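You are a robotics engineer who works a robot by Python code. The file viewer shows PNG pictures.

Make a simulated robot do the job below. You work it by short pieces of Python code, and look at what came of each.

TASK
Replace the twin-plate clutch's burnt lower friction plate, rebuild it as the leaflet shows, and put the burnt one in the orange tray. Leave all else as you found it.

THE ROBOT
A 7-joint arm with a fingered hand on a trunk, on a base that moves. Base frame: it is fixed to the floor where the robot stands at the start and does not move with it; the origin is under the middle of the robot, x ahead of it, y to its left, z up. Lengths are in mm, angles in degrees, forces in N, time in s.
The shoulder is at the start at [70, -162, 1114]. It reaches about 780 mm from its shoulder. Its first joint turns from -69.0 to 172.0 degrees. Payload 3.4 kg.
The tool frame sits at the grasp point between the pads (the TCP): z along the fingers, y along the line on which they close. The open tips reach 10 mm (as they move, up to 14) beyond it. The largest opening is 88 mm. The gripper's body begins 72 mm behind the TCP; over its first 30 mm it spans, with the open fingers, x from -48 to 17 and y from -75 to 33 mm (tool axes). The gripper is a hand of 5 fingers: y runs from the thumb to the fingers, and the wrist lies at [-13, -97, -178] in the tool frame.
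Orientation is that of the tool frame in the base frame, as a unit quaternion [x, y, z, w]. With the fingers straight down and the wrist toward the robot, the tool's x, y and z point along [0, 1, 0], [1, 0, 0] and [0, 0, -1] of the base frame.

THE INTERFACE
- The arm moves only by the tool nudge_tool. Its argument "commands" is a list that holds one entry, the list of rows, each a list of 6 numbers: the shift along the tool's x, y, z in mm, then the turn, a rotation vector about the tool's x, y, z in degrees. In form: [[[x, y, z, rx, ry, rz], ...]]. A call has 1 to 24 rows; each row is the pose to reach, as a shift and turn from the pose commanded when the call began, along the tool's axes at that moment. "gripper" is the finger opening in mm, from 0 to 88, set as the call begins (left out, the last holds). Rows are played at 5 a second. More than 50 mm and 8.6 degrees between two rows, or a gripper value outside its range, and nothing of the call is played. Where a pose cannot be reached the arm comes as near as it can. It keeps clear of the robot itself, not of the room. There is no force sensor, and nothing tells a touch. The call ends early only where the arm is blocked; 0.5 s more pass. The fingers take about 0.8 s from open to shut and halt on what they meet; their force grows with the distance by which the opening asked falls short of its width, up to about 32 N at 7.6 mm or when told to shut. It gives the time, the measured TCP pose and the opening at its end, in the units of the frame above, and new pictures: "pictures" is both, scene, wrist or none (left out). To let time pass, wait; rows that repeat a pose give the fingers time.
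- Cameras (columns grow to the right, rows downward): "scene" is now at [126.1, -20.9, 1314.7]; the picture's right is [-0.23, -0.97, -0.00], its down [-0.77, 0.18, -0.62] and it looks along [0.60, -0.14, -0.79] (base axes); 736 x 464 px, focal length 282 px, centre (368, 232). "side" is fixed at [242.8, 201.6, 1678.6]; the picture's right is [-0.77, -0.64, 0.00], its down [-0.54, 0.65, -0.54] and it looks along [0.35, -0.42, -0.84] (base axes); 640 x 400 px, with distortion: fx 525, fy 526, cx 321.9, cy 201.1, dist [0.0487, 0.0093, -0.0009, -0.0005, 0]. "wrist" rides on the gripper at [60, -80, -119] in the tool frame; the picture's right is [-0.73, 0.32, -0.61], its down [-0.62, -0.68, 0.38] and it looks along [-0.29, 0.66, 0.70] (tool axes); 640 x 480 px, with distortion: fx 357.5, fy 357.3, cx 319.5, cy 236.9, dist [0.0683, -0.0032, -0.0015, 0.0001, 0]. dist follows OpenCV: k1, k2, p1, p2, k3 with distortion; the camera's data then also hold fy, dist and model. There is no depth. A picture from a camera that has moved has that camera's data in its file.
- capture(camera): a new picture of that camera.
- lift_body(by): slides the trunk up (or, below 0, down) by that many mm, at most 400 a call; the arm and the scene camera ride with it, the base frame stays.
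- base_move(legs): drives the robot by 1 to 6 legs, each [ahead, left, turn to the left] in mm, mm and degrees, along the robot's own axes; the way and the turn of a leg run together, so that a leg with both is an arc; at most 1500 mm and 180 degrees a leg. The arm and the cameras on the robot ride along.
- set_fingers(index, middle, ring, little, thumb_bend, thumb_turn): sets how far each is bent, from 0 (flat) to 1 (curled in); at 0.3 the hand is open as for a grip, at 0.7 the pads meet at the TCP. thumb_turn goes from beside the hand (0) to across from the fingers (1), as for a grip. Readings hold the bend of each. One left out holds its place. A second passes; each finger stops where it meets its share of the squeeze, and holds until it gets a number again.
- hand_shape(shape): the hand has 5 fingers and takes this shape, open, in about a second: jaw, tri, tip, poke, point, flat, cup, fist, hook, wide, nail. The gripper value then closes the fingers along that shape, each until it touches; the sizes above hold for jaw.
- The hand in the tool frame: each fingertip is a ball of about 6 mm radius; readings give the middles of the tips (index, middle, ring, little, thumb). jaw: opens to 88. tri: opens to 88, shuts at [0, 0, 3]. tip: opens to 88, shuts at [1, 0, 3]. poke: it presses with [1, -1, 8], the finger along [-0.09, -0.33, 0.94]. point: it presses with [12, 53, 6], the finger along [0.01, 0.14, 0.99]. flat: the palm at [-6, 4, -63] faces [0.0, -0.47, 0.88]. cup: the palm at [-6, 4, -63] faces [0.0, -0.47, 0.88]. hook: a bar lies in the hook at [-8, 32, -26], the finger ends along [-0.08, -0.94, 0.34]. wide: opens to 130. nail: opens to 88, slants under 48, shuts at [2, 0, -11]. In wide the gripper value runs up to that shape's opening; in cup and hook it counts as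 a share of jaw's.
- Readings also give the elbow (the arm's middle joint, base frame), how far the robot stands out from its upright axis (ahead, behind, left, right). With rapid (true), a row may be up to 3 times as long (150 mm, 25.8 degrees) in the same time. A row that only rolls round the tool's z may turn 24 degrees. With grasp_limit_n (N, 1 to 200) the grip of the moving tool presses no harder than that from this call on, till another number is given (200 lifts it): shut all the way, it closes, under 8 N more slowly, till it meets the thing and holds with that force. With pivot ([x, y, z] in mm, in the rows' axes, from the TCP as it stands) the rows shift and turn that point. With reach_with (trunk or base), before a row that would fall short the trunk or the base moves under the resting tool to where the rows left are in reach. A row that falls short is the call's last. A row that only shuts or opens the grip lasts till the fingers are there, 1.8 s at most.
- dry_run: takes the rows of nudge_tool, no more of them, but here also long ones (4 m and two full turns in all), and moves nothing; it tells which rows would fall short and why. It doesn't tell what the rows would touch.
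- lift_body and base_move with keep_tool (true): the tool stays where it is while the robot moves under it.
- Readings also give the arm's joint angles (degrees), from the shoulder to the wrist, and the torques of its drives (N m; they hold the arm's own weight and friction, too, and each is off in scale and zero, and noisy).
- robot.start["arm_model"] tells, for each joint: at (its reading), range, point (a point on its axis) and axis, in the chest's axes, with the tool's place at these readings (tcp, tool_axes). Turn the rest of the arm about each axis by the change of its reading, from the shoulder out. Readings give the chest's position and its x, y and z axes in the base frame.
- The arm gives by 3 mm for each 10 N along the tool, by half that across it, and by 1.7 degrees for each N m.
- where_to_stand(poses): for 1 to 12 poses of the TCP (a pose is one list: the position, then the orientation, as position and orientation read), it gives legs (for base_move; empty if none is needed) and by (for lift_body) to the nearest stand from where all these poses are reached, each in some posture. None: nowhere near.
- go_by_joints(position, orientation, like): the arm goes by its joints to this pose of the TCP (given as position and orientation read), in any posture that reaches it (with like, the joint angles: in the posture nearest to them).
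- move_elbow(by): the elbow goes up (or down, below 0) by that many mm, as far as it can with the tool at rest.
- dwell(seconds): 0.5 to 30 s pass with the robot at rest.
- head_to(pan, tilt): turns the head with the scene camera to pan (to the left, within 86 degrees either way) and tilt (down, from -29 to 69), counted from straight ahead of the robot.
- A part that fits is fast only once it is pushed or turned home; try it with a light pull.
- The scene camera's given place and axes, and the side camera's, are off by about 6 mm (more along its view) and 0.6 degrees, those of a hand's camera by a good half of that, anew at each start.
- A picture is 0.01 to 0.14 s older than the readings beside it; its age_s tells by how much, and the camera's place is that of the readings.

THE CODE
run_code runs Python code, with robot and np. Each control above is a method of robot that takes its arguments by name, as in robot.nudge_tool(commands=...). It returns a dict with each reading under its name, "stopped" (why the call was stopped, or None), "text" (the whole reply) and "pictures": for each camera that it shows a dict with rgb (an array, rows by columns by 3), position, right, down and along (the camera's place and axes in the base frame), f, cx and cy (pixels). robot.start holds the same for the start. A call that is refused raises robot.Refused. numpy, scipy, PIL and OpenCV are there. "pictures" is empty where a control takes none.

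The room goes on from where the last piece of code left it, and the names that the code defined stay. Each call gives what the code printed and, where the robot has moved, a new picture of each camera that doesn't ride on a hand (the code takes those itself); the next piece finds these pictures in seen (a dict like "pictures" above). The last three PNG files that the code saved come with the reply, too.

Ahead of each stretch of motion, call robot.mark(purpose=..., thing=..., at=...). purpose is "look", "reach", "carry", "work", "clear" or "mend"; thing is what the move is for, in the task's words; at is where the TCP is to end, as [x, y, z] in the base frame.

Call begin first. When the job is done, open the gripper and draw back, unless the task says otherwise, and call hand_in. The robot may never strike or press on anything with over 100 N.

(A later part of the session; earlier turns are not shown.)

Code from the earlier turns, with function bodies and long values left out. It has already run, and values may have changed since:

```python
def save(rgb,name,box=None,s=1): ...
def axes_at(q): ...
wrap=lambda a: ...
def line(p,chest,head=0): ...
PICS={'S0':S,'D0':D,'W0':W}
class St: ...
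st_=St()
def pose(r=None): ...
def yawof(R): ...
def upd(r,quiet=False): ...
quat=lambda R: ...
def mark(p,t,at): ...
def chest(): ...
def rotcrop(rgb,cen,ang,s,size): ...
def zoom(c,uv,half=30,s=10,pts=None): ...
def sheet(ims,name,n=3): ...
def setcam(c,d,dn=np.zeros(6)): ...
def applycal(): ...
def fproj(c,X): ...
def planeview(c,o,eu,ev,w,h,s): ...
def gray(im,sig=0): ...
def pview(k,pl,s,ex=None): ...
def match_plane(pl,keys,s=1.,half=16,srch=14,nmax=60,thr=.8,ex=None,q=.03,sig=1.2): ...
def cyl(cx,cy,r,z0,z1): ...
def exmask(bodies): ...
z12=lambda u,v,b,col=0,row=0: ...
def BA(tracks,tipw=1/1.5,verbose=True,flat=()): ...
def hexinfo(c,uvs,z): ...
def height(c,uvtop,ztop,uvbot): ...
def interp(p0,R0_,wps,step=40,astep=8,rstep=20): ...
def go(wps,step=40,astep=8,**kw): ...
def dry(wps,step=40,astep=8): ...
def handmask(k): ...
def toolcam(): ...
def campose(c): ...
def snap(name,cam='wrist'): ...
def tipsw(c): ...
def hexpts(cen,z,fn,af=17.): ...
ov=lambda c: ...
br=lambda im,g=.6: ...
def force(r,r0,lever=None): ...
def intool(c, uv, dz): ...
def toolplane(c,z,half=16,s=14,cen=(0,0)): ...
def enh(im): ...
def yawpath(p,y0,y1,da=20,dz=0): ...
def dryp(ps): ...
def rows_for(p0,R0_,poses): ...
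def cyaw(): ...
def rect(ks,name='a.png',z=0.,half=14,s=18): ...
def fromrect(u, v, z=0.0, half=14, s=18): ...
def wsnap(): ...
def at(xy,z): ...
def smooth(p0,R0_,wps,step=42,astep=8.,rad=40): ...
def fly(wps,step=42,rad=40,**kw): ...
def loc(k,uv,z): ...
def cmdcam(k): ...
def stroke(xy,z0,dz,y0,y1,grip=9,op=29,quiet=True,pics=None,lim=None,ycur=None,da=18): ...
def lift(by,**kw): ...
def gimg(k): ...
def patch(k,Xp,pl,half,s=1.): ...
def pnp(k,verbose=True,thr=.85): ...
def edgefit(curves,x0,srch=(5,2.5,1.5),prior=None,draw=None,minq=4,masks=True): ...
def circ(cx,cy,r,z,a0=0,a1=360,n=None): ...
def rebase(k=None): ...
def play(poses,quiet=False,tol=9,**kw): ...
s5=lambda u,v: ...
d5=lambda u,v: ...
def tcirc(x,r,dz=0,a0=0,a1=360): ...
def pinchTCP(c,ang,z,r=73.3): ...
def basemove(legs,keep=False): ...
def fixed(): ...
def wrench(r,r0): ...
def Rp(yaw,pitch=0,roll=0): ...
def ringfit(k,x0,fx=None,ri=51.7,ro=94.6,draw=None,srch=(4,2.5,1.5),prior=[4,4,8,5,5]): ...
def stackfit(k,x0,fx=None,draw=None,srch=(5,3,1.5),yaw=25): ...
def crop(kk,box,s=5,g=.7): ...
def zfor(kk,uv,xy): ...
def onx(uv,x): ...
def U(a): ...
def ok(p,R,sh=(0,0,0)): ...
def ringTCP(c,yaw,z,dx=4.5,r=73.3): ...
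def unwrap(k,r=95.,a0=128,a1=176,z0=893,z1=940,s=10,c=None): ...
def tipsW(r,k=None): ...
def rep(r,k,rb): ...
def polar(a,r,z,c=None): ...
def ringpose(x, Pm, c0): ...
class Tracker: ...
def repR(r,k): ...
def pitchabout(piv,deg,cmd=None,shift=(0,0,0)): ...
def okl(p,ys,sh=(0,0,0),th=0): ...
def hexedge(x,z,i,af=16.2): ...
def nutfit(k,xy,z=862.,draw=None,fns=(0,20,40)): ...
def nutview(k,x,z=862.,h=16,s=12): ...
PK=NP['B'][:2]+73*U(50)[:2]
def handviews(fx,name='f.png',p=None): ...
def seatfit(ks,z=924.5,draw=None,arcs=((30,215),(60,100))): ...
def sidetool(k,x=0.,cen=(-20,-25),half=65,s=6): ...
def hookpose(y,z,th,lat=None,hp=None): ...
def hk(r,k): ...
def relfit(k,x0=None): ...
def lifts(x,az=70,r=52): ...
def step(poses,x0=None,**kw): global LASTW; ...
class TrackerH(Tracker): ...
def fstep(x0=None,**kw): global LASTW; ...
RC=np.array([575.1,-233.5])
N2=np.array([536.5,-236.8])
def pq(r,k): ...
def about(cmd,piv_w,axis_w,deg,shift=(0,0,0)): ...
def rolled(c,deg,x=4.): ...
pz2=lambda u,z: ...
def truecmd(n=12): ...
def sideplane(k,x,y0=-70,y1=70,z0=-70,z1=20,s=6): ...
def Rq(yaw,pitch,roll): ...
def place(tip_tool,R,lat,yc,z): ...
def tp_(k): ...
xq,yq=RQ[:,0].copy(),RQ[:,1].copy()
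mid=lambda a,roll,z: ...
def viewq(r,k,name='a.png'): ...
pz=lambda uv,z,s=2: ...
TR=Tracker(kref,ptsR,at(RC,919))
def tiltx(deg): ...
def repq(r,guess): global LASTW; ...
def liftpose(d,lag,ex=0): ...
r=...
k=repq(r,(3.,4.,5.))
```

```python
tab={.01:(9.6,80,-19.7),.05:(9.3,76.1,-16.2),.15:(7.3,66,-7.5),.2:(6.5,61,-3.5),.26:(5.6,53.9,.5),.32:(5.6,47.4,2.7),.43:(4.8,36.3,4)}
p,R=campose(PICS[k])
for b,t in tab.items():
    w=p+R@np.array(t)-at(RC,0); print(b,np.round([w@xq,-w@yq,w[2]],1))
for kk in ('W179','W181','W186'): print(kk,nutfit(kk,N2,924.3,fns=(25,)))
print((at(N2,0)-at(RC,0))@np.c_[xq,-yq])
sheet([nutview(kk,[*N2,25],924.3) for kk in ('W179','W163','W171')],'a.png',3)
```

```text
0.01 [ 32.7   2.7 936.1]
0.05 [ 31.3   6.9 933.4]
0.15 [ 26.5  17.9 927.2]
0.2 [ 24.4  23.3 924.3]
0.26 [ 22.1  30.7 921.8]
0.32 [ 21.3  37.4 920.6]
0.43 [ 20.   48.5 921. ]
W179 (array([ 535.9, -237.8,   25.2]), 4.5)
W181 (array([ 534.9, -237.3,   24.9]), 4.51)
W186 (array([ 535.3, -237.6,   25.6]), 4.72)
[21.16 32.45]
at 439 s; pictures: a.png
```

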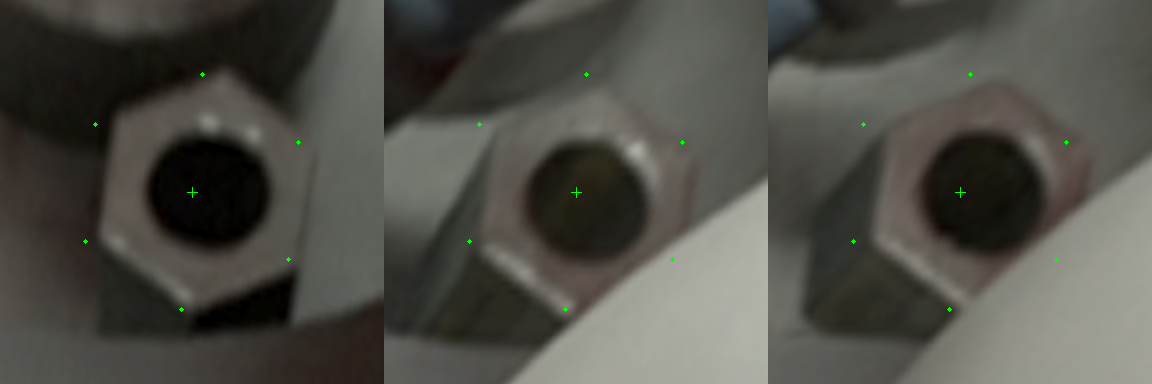

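```python
mark('work','nut',st_.cmd[0])
r=upd(robot.set_fingers(index=.24),True); k=repq(r,(5.,)); print(r['fingertips'][0])
fx=viewq(r,k)
```

```text
W193 lag [6.4 5.2 6. ] F [-2.1 13.2  4.3] | i,m,r,t lat [22.1 13.6 -8.2 17.9] yc [29.1 -7.6 48.9 93. ] z [922.  936.9 931.9 927.6] bend [0.25, 0.0, 0.44, 0.0, 0.77, 0.98] t 439.6
   ring [-0.22  0.69  9.02 -2.74  4.41 -0.12] 0.087 0.169 lift: pinch 13.7 nut 13.3 far 0.8 | ringf,thumb on ring z [918.5 910. ] rho [50.1 94.4] [[-24.0, 33.3, 2.9], [4.8, -9.3, 3.8]]
[6.6, 54.9, 0.1]
at 440 s; pictures: scene, side, a.png
```

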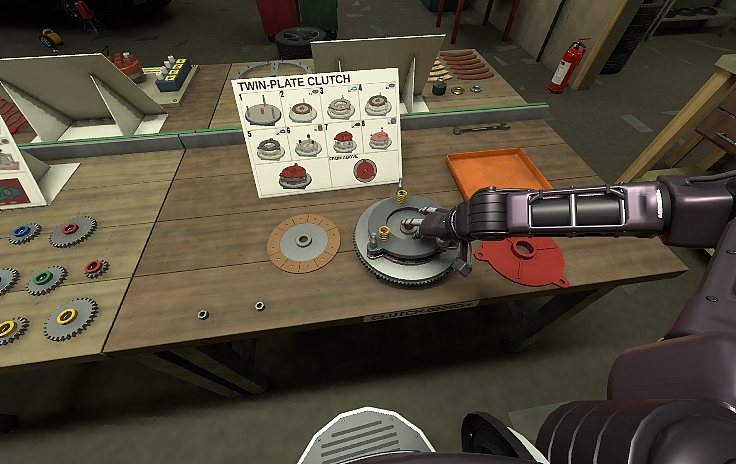

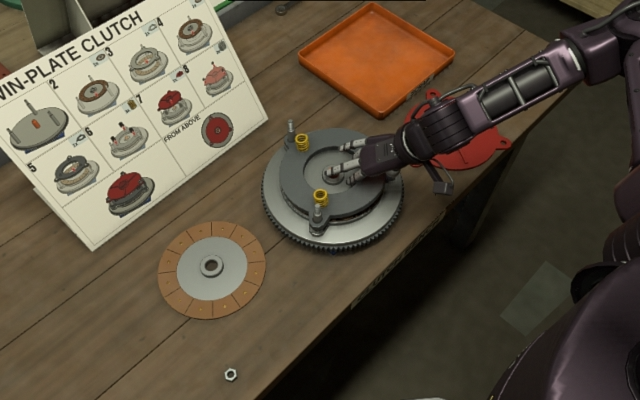

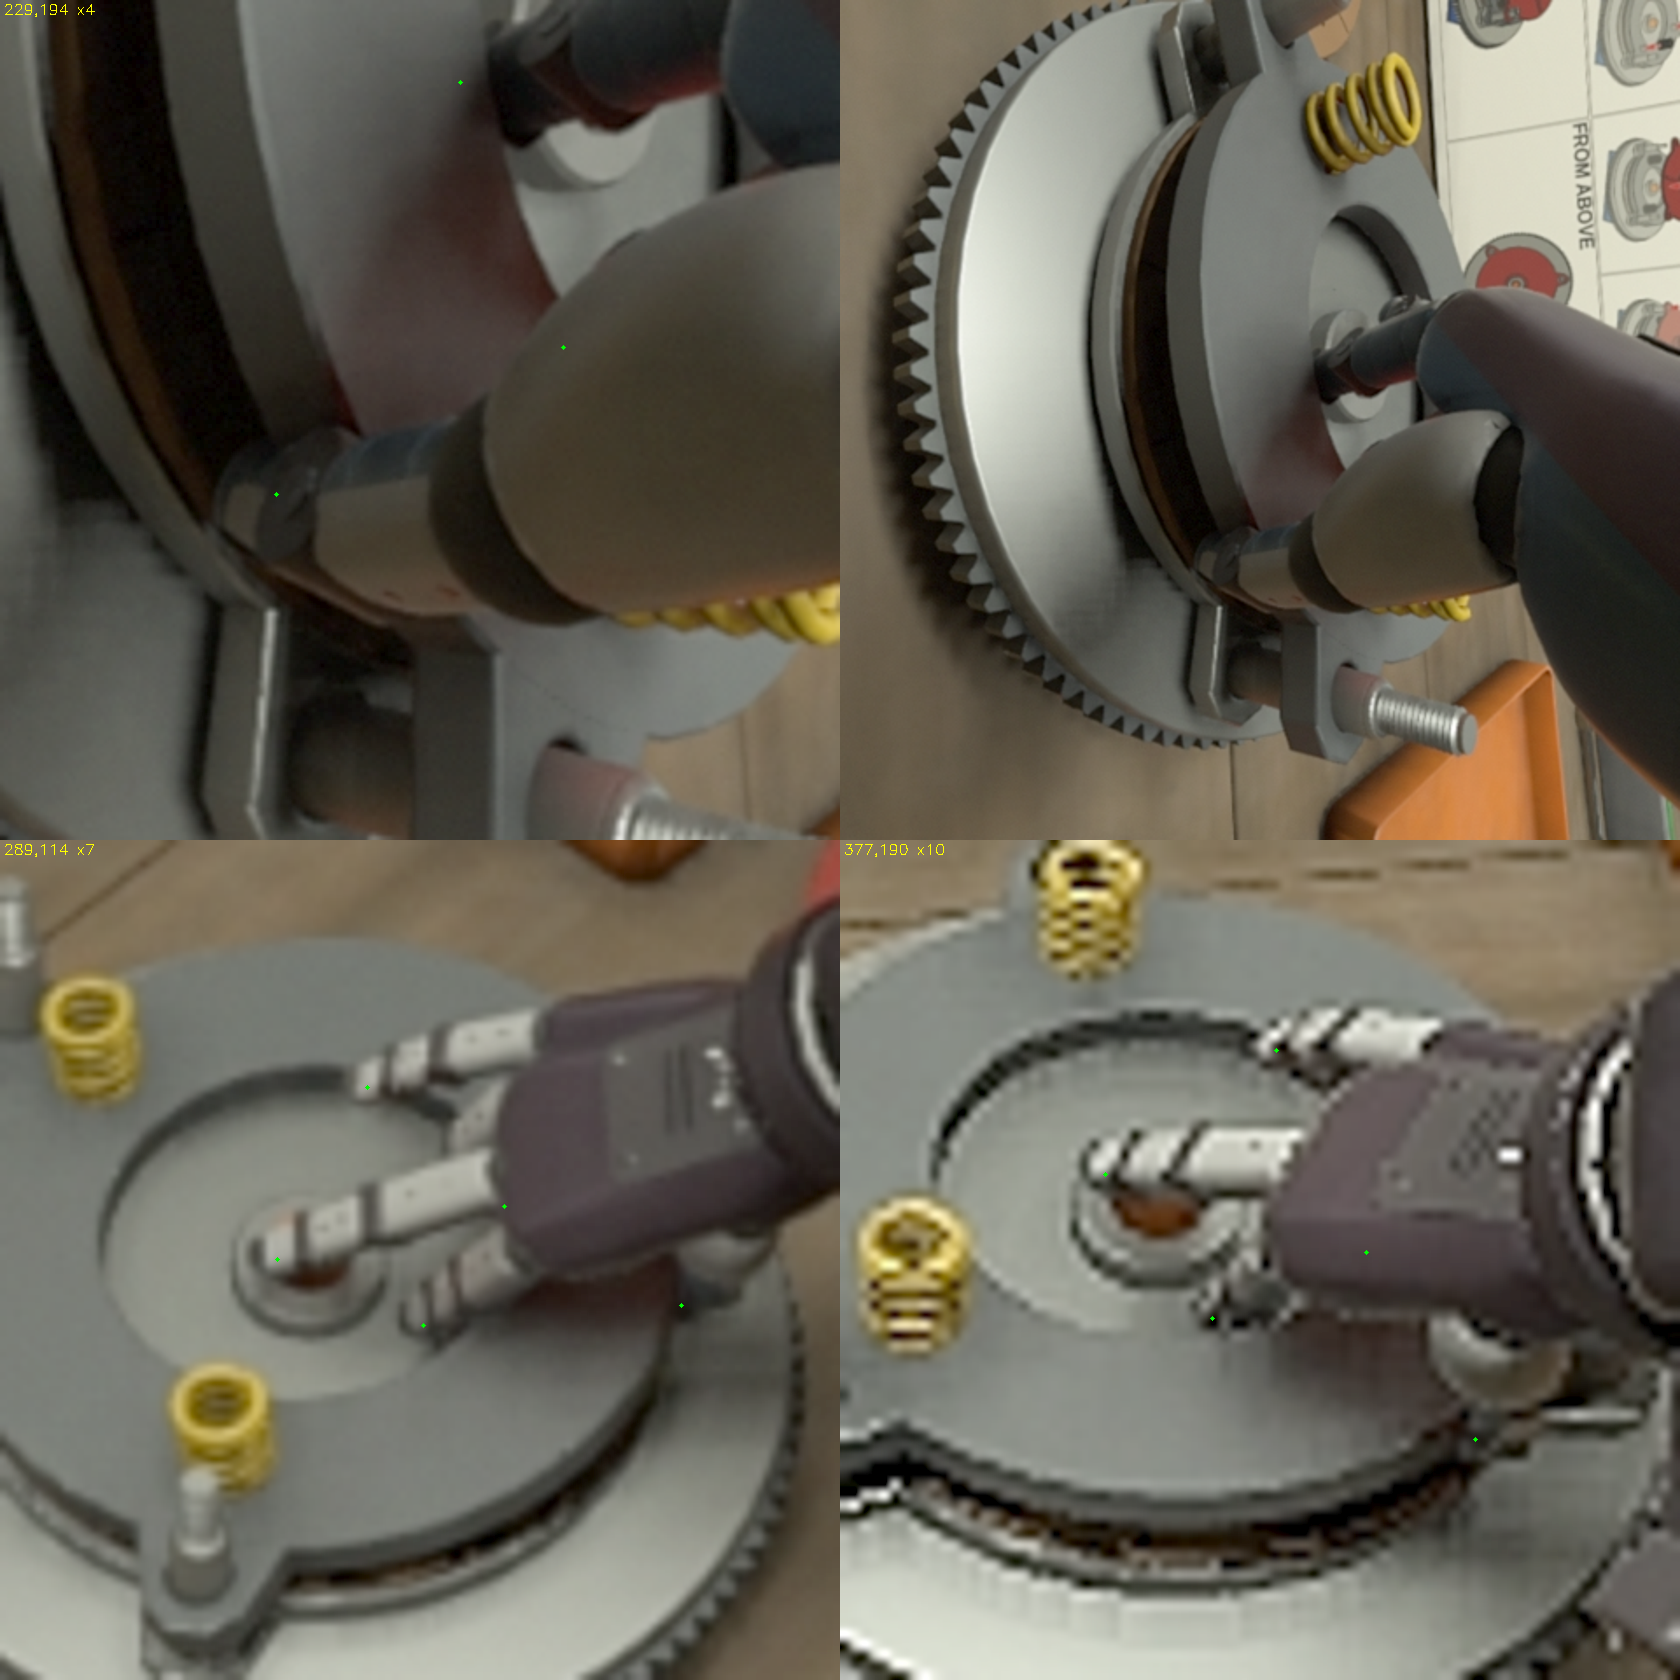

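```python
r=upd(robot.set_fingers(index=.33),True); k=repq(r,(5.,)); print(r['fingertips'][0])
fx=viewq(r,k); save(br(PICS[k]['rgb'],.35),'b.png',box=(220,120,440,360),s=4)
```

```text
W194 lag [7.  4.3 6. ] F [-3.3 11.8  5.4] | i,m,r,t lat [20.9 13.9 -8.5 15.9] yc [35.3 -7.7 49.  93.7] z [921.4 936.9 931.5 928.9] bend [0.3, 0.0, 0.44, 0.0, 0.7, 0.98] t 440.6
   ring [-0.14  0.59  8.7  -2.72  4.41 -0.1 ] 0.093 0.16 lift: pinch 13.4 nut 13.0 far 0.5 | ringf,thumb on ring z [918.5 911.6] rho [50.3 94.9] [[-25.0, 33.3, 3.6], [1.4, -10.3, 3.7]]
[5.3, 48.6, 2.1]
at 441 s; pictures: scene, side, a.png, b.png
```

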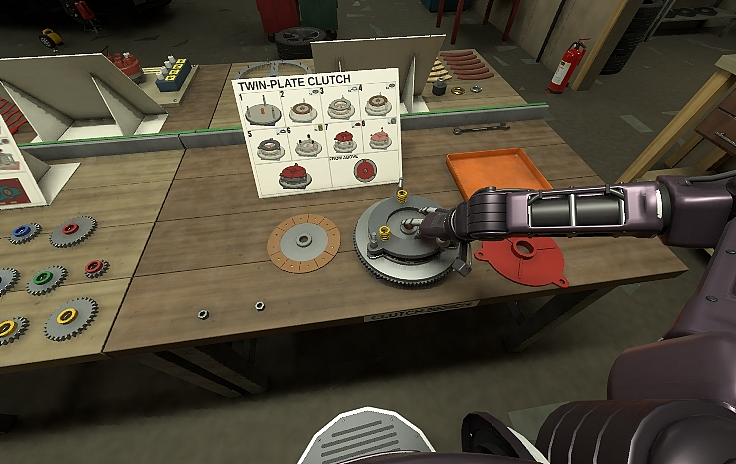

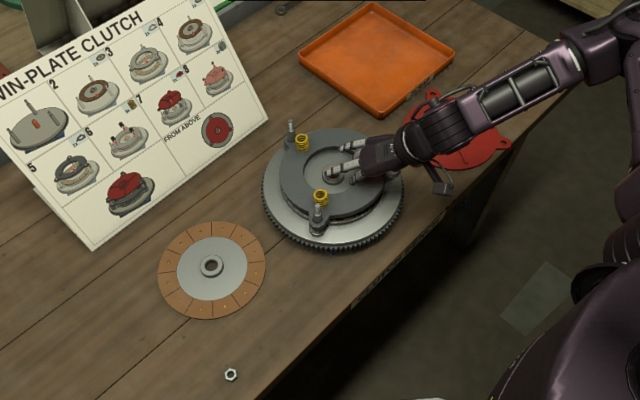

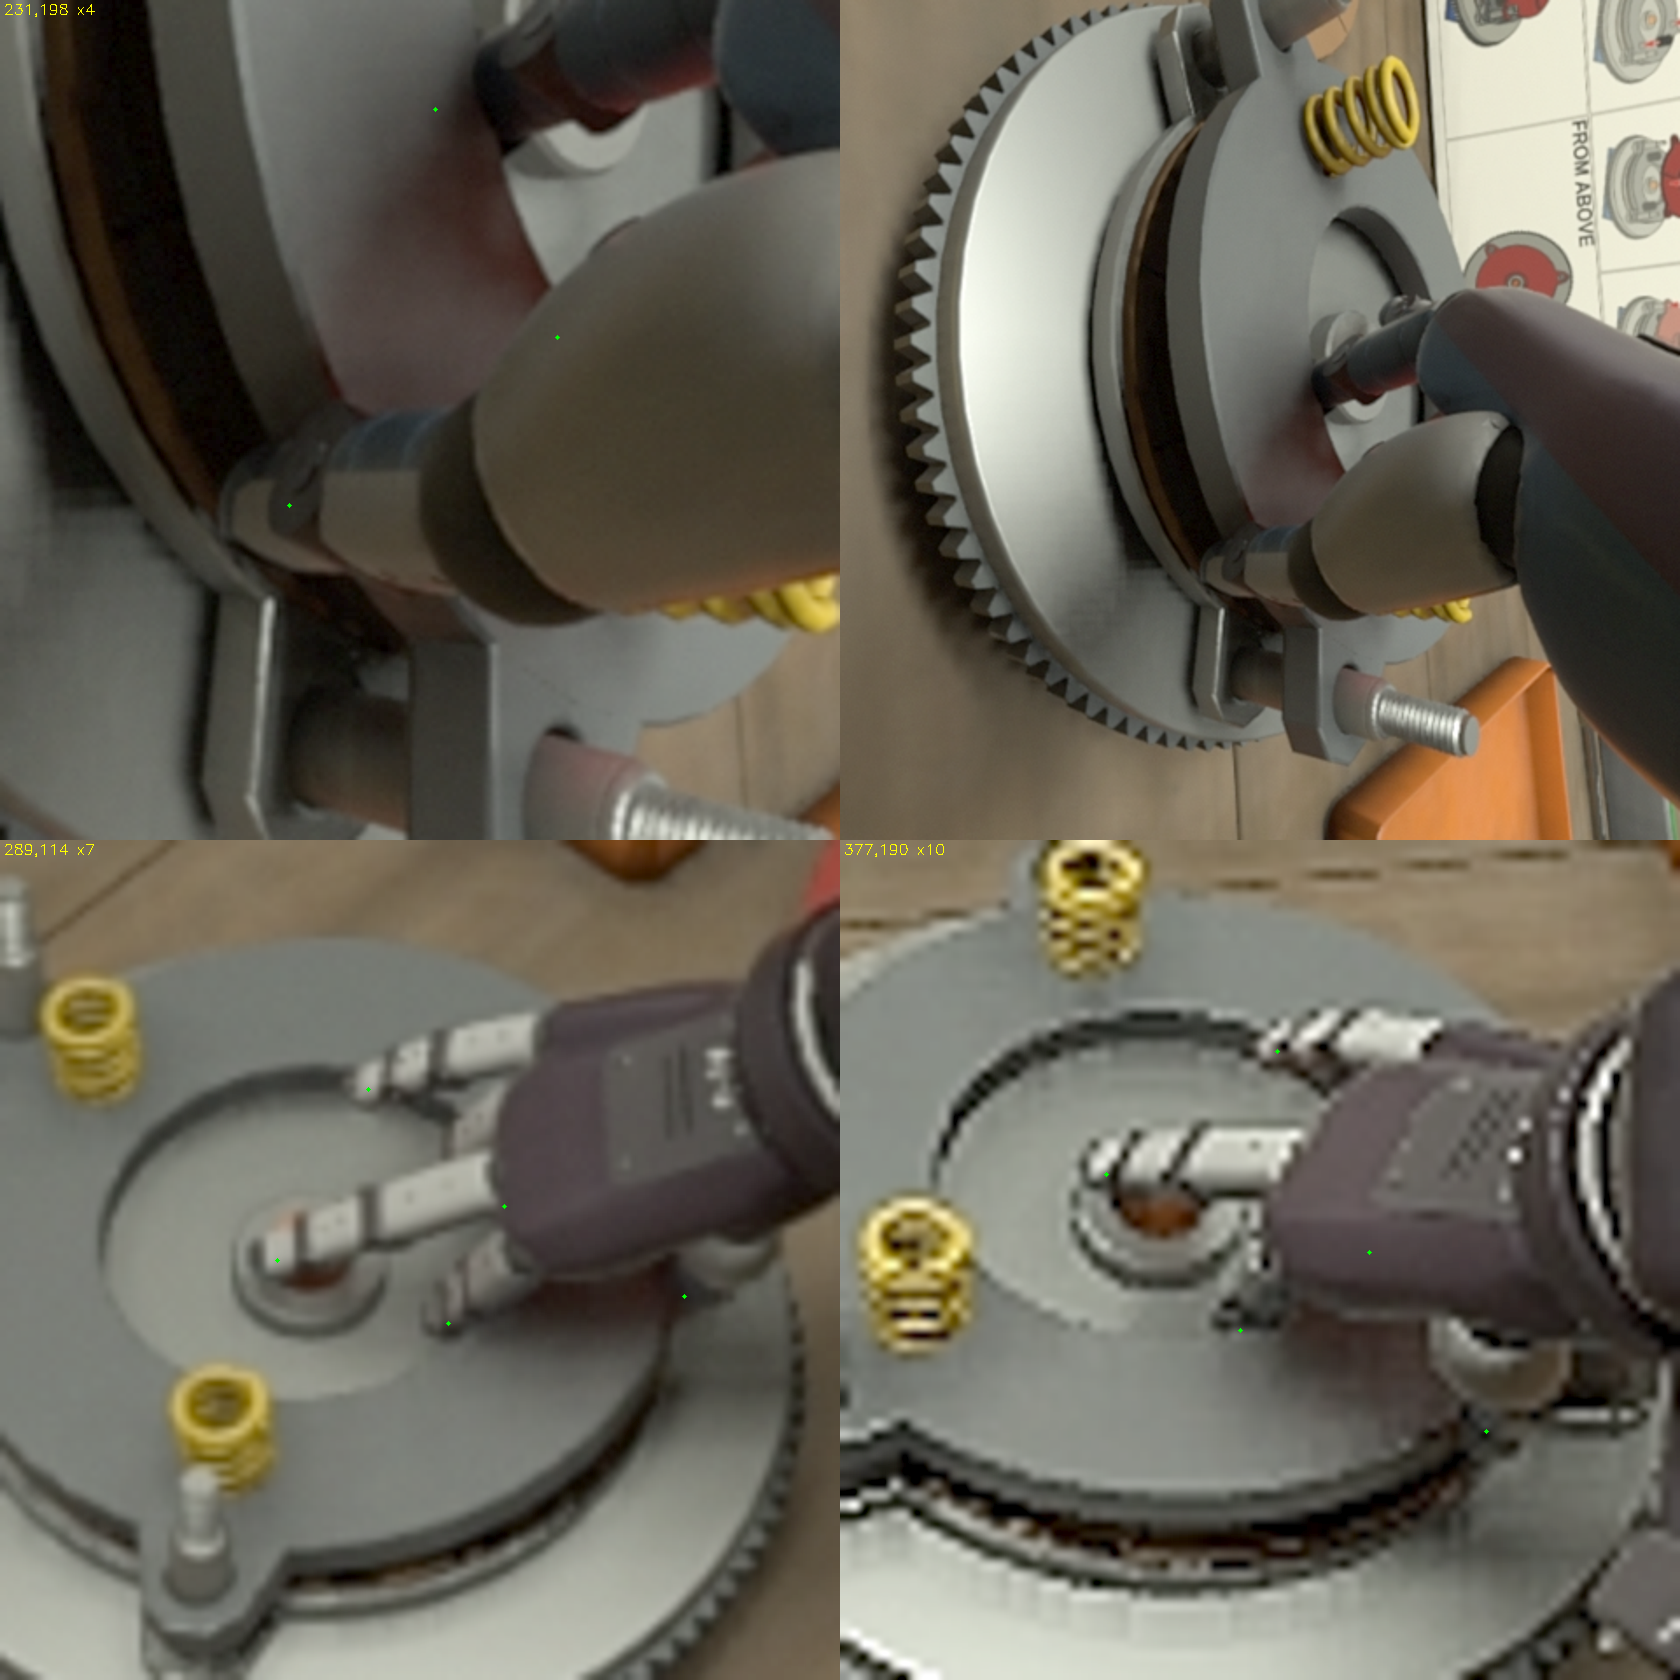

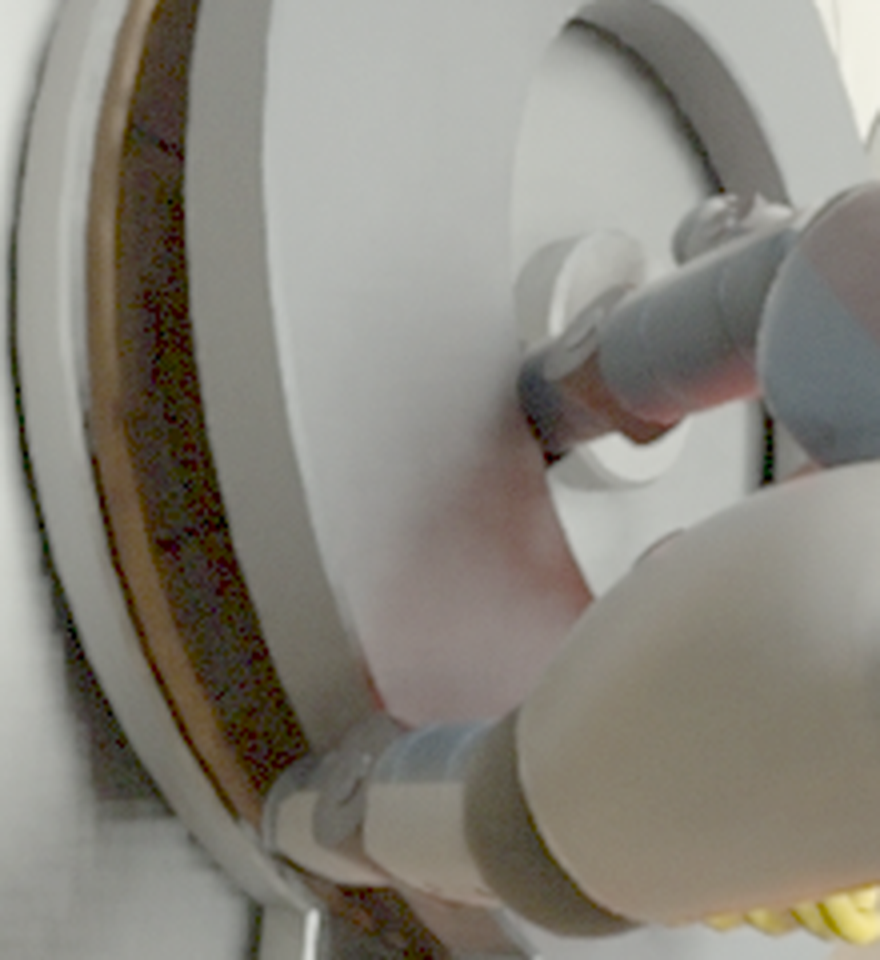

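```python
mark('work','pressure ring',liftpose(4.4,2,-1.5)[0])
r=play([liftpose(5.2,6.5,-1.5),liftpose(4.9,4.5,-1.5),liftpose(4.6,2.5,-1.5),liftpose(4.6,2.5,-1.5)],quiet=True,tol=18); k=repq(r,(4.,4.8)); print(r['fingertips'][0])
fx=viewq(r,k)
```

```text
W195 lag [6.2 3.5 1.6] F [-3.  11.8 -0.3] | i,m,r,t lat [20.  13.8 -8.2 15.7] yc [34.6 -8.5 48.4 94. ] z [918.5 934.3 927.6 925.1] bend [0.31, 0.0, 0.45, 0.0, 0.7, 0.98] t 441.6
   ring [ 0.23  0.41  7.19 -2.65  3.51 -0.35] 0.084 0.132 lift: pinch 11.2 nut 10.7 far 0.2 | ringf,thumb on ring z [916.7 910.6] rho [49.5 95.3] [[-24.5, 33.2, 4.1], [1.1, -11.5, 4.0]]
[4.5, 48.3, 2.2]
at 442 s; pictures: scene, side, a.png
```

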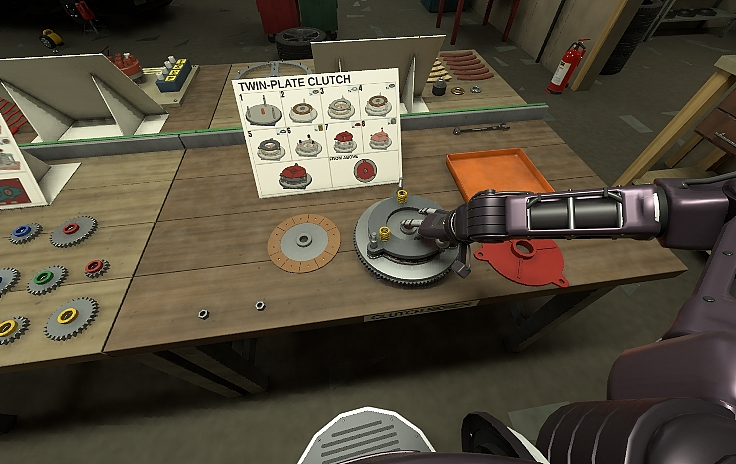

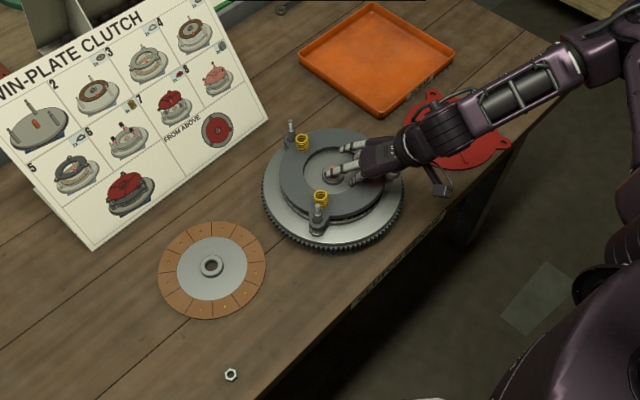

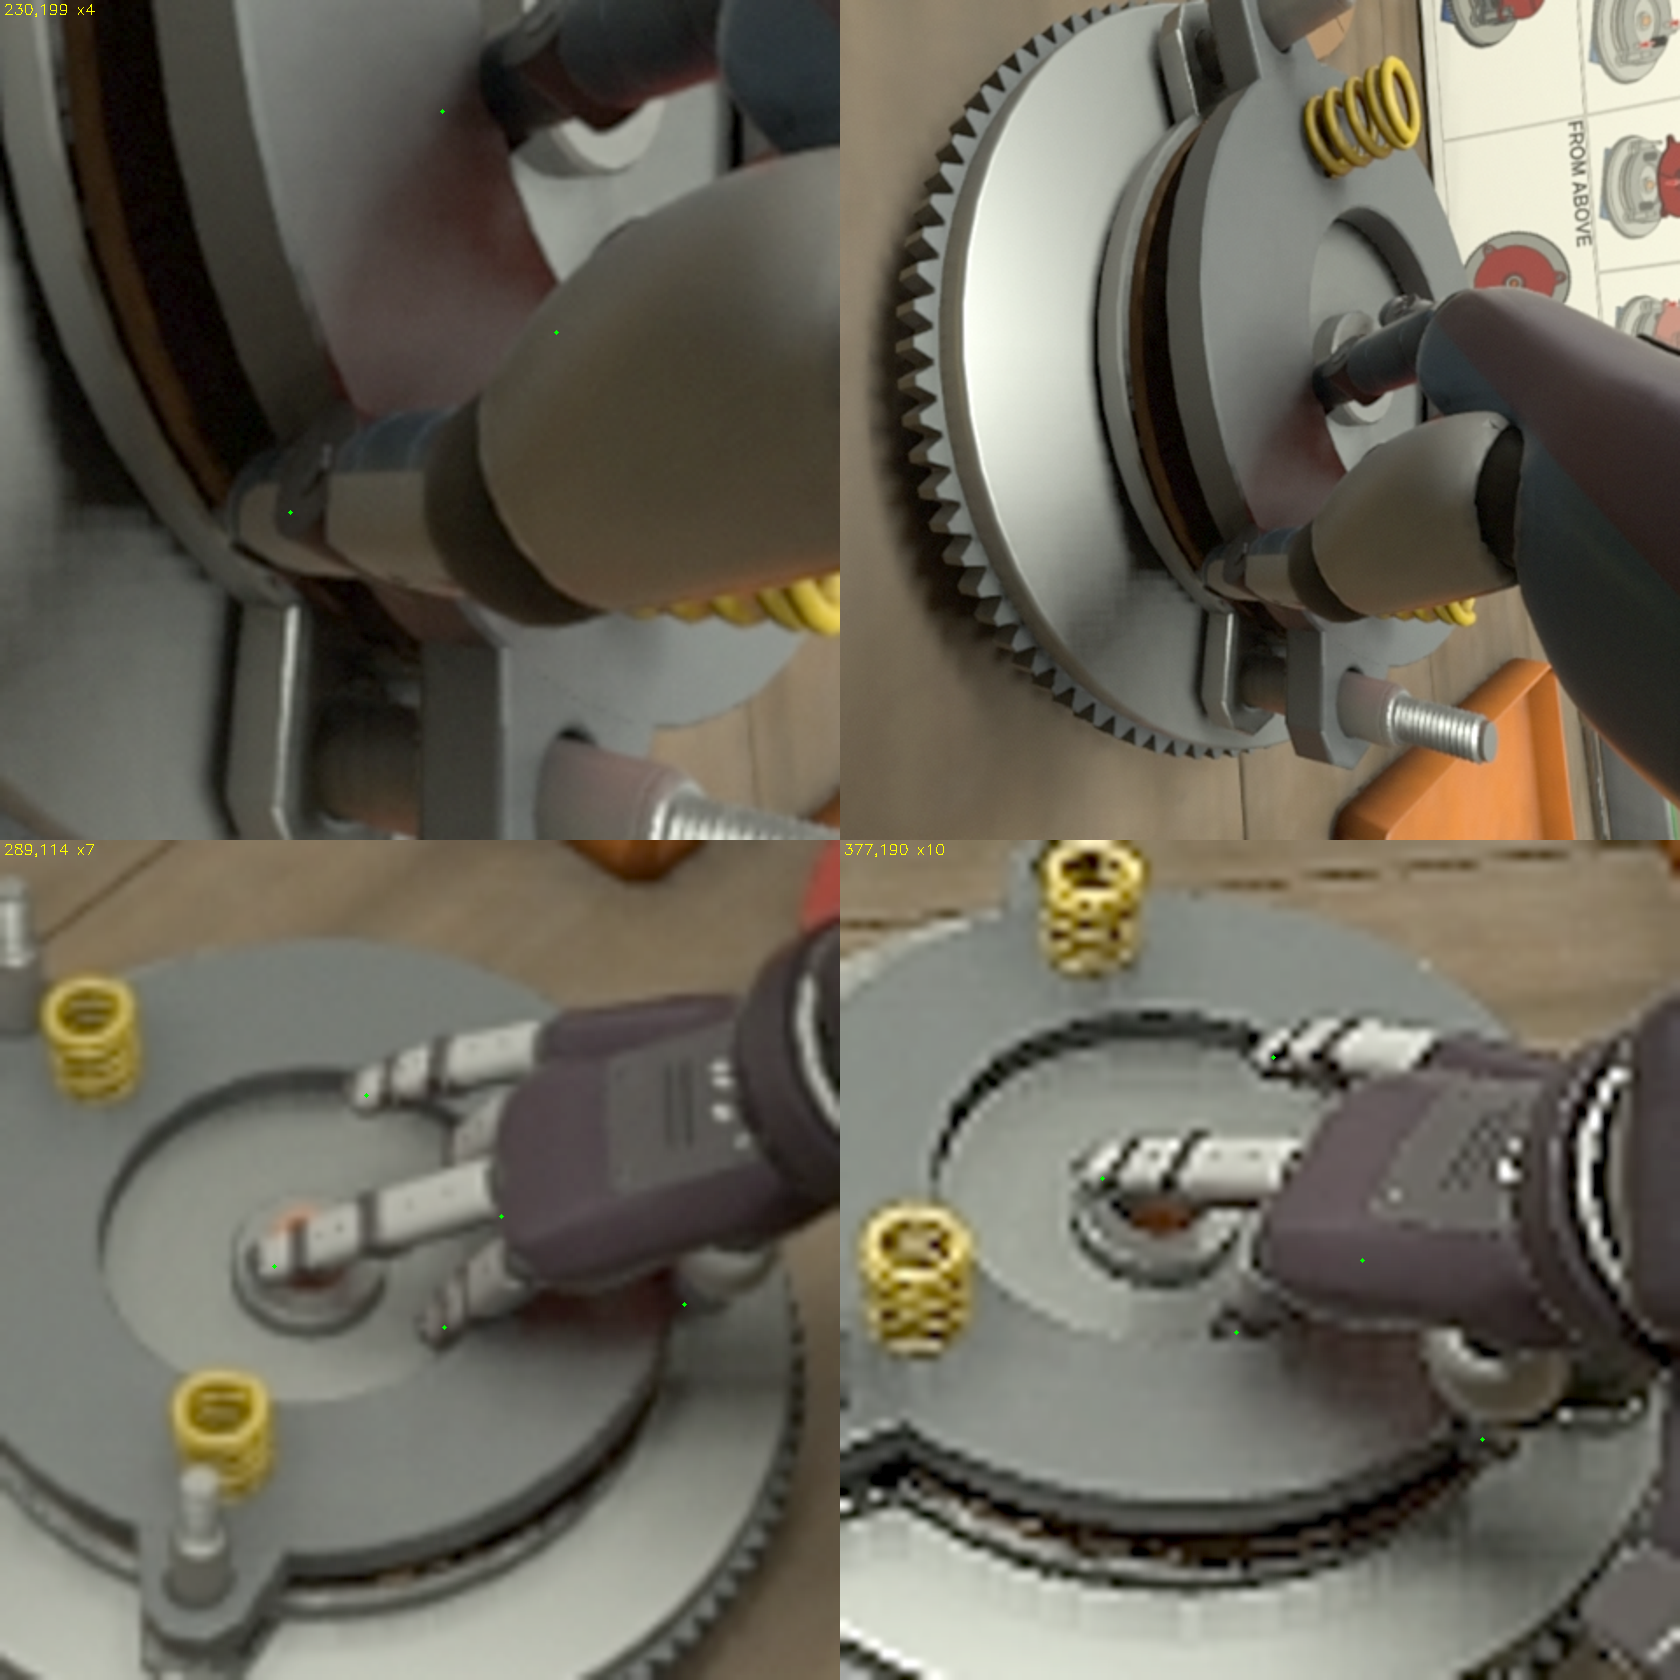

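```python
r=play([liftpose(4.2,1.5,-2.2),liftpose(3.9,1.,-3),liftpose(3.9,1.,-3)],quiet=True,tol=18); k=repq(r,(3.5,4.5)); print(r['fingertips'][0])
sheet([unwrap(kk,95.,150,205,893,945) for kk in ('W194','W195',k)],'b.png',3)
```

```text
W196 lag [ 6.2  3.  -1.3] F [-3.7 14.6 -7.9] | i,m,r,t lat [20.8 14.1 -7.9 16.1] yc [33.9 -8.3 48.3 91.9] z [918.2 936.8 927.6 923.7] bend [0.3, 0.0, 0.45, 0.0, 0.7, 0.99] t 442.2
   ring [ 0.49  0.36  7.1  -2.7   3.57 -0.67] 0.1 0.11 lift: pinch 11.2 nut 10.6 far -0.1 | ringf,thumb on ring z [916.7 909.4] rho [49.5 93.4] [[-24.5, 33.2, 4.1], [0.8, -9.8, 3.3]]
[5.2, 48.5, 2.8]
at 442 s; pictures: scene, side, b.png
```

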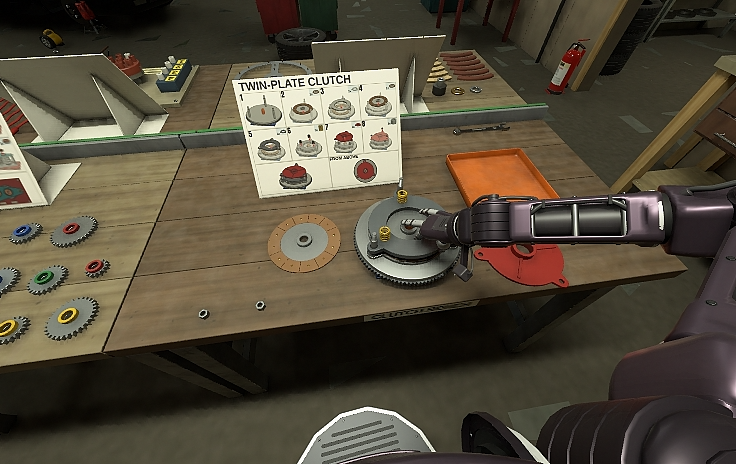

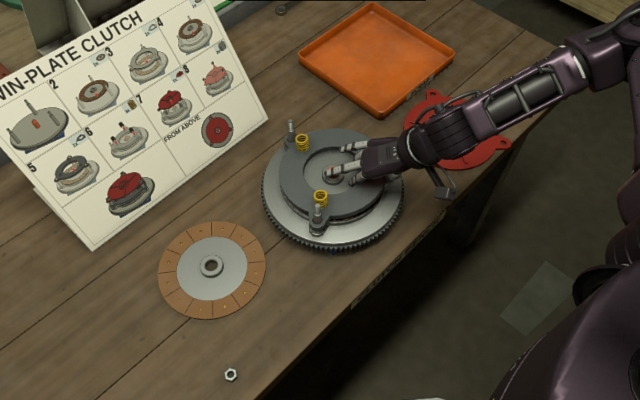

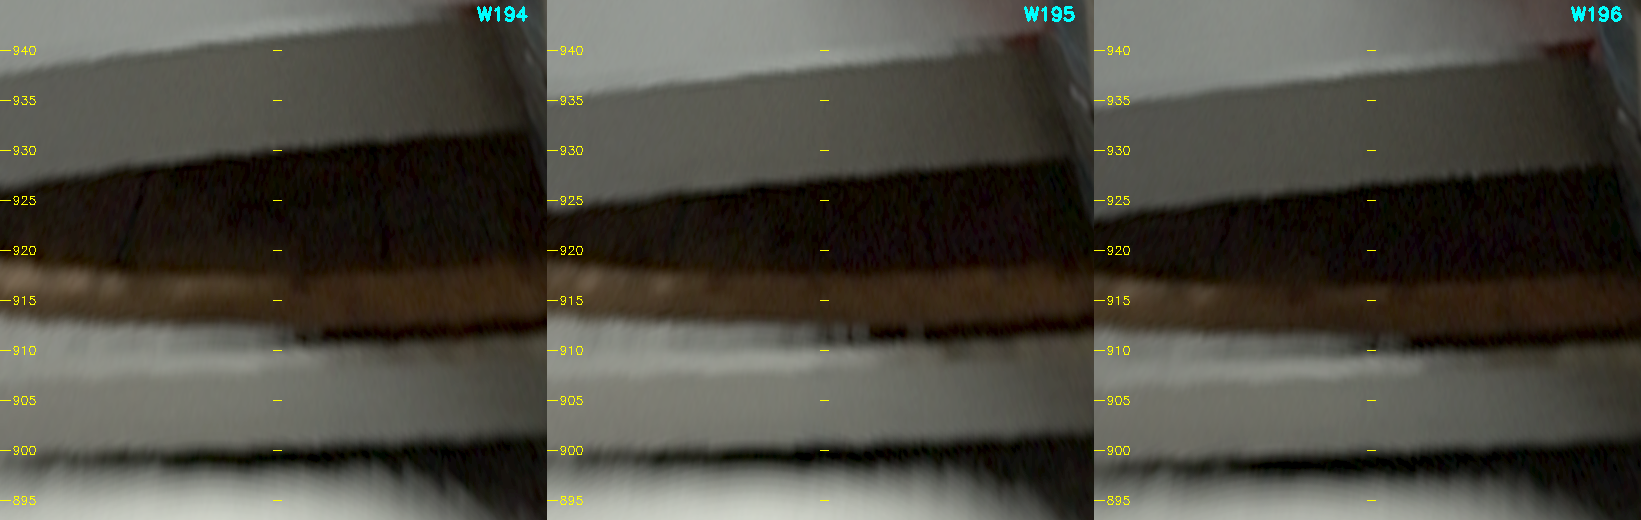

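```python
mark('clear','pressure ring',st_.cmd[0]+[0,0,40])
c_=liftpose(4.6,2.5,-1.5); r=play([(c_[0]-3*yq,c_[1])],quiet=True,tol=18)
r=upd(robot.set_fingers(ring=.36,thumb_bend=.30,index=.25),True); k=repq(r,(3.5,4.5)); print(r['fingertips'])
fx=viewq(r,k)
```

```text
W197 lag [0.  0.9 0.1] F [ 0.1  1.3 -1.7] | i,m,r,t lat [20.9 11.6 -7.6 12.6] yc [ 23.7 -12.   34.3 129.4] z [921.7 936.3 930.7 934.8] bend [0.27, 0.0, 0.36, 0.0, 0.28, 0.98] t 444.0
   ring [-0.82 -0.09  7.82 -2.13  3.75 -0.1 ] 0.082 0.155 lift: pinch 11.7 nut 11.5 far 1.0 | ringf,thumb on ring z [920.5 917.3] rho [ 34.7 129.5] [[-23.0, 43.7, 0.8], [-1.3, -51.1, 0.9]]
[[6.4, 55.4, -1.0], [-8.4, 89.1, -15.6], [-23.0, 43.7, 0.8], [-45.8, 63.8, -31.3], [-1.3, -51.1, 0.9]]
at 444 s; pictures: scene, side, a.png
```

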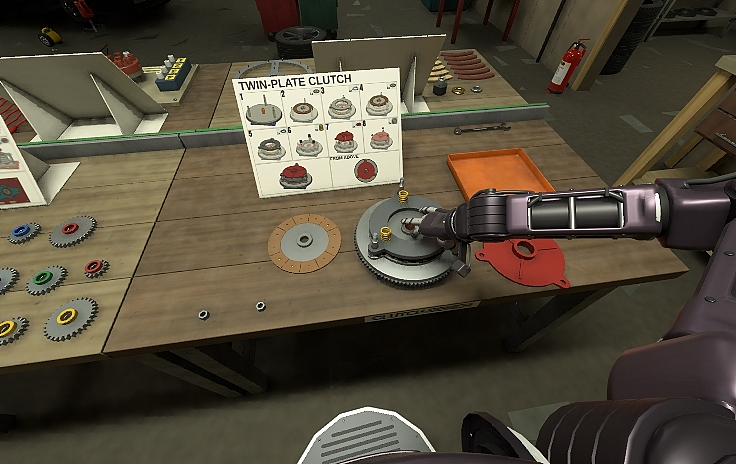

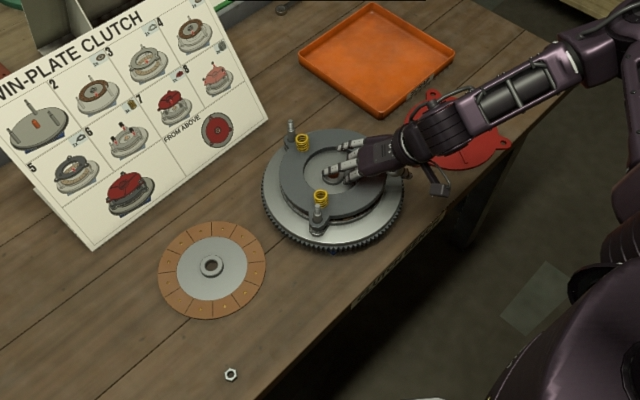

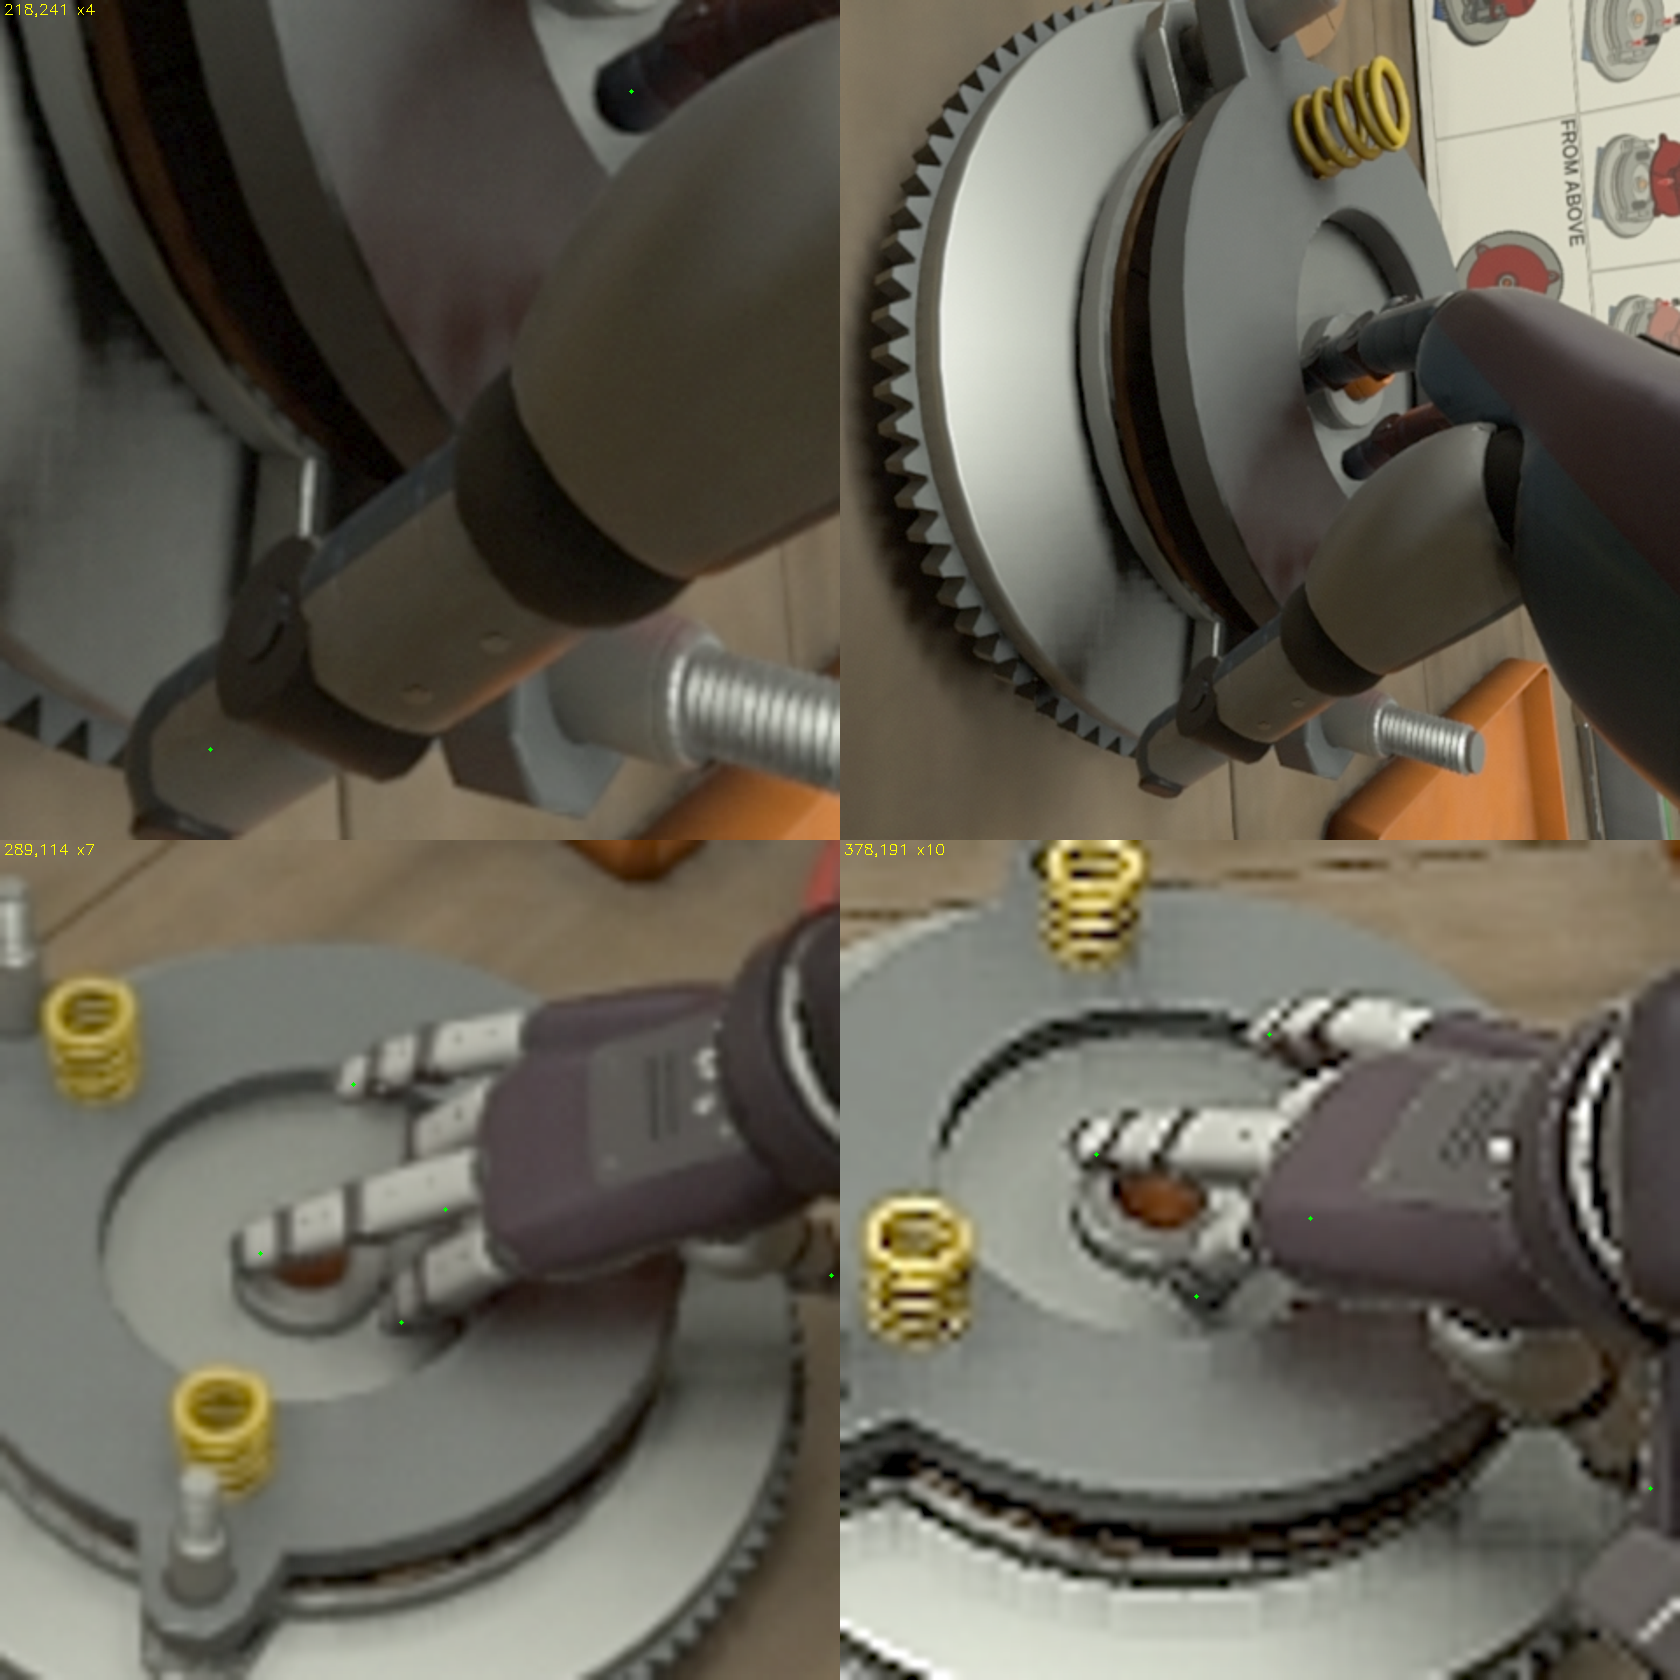

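```python
XPROP=TR.x.copy(); RCp=RC+XPROP[:2]*0+[-.7,0]
def sp(c,yaw,z,roll=4.,pitch=0.,t=(-6.5,3.5,2)):
    R=Rq(yaw,pitch,roll); return (at(c,z)-R@np.array(t,float),R)
for y in (80,90,100,110): print(y,[ok(*sp(RCp,y,z)) for z in (918,960,1000)],[ok(*sp(PK,y,z)) for z in (856,900,1000)])
cur=st_.cmd
w=[(cur[0]+[0,0,22],cur[1],12),sp(RCp+[-25,-20],50,958,-5),sp(RCp,100,956),sp(RCp,100,919),sp(RCp,100,1000),sp(PK,85,1000),sp(PK,85,857)]
ps=smooth(*st_.cmd,w,150,astep=25,rad=10); print(len(ps),dryp(ps)[:600])
```

```text
80 ['.', '.', '.'] ['.', '.', '.']
90 ['.', '.', '.'] ['.', '.', '.']
100 ['.', '.', '.'] ['.', '.', '.']
110 ['.', '.', '.'] ['.', '.', '.']
10 every row is in reach
fingertips at the last pose, as now bent (base frame): [[522.0, 231.0, 863.0], [540.0, 264.0, 877.0], [549.0, 217.0, 859.0], [575.0, 235.0, 889.0], [519.0, 125.0, 860.0]]
at 444 s; pictures: scene, side
```

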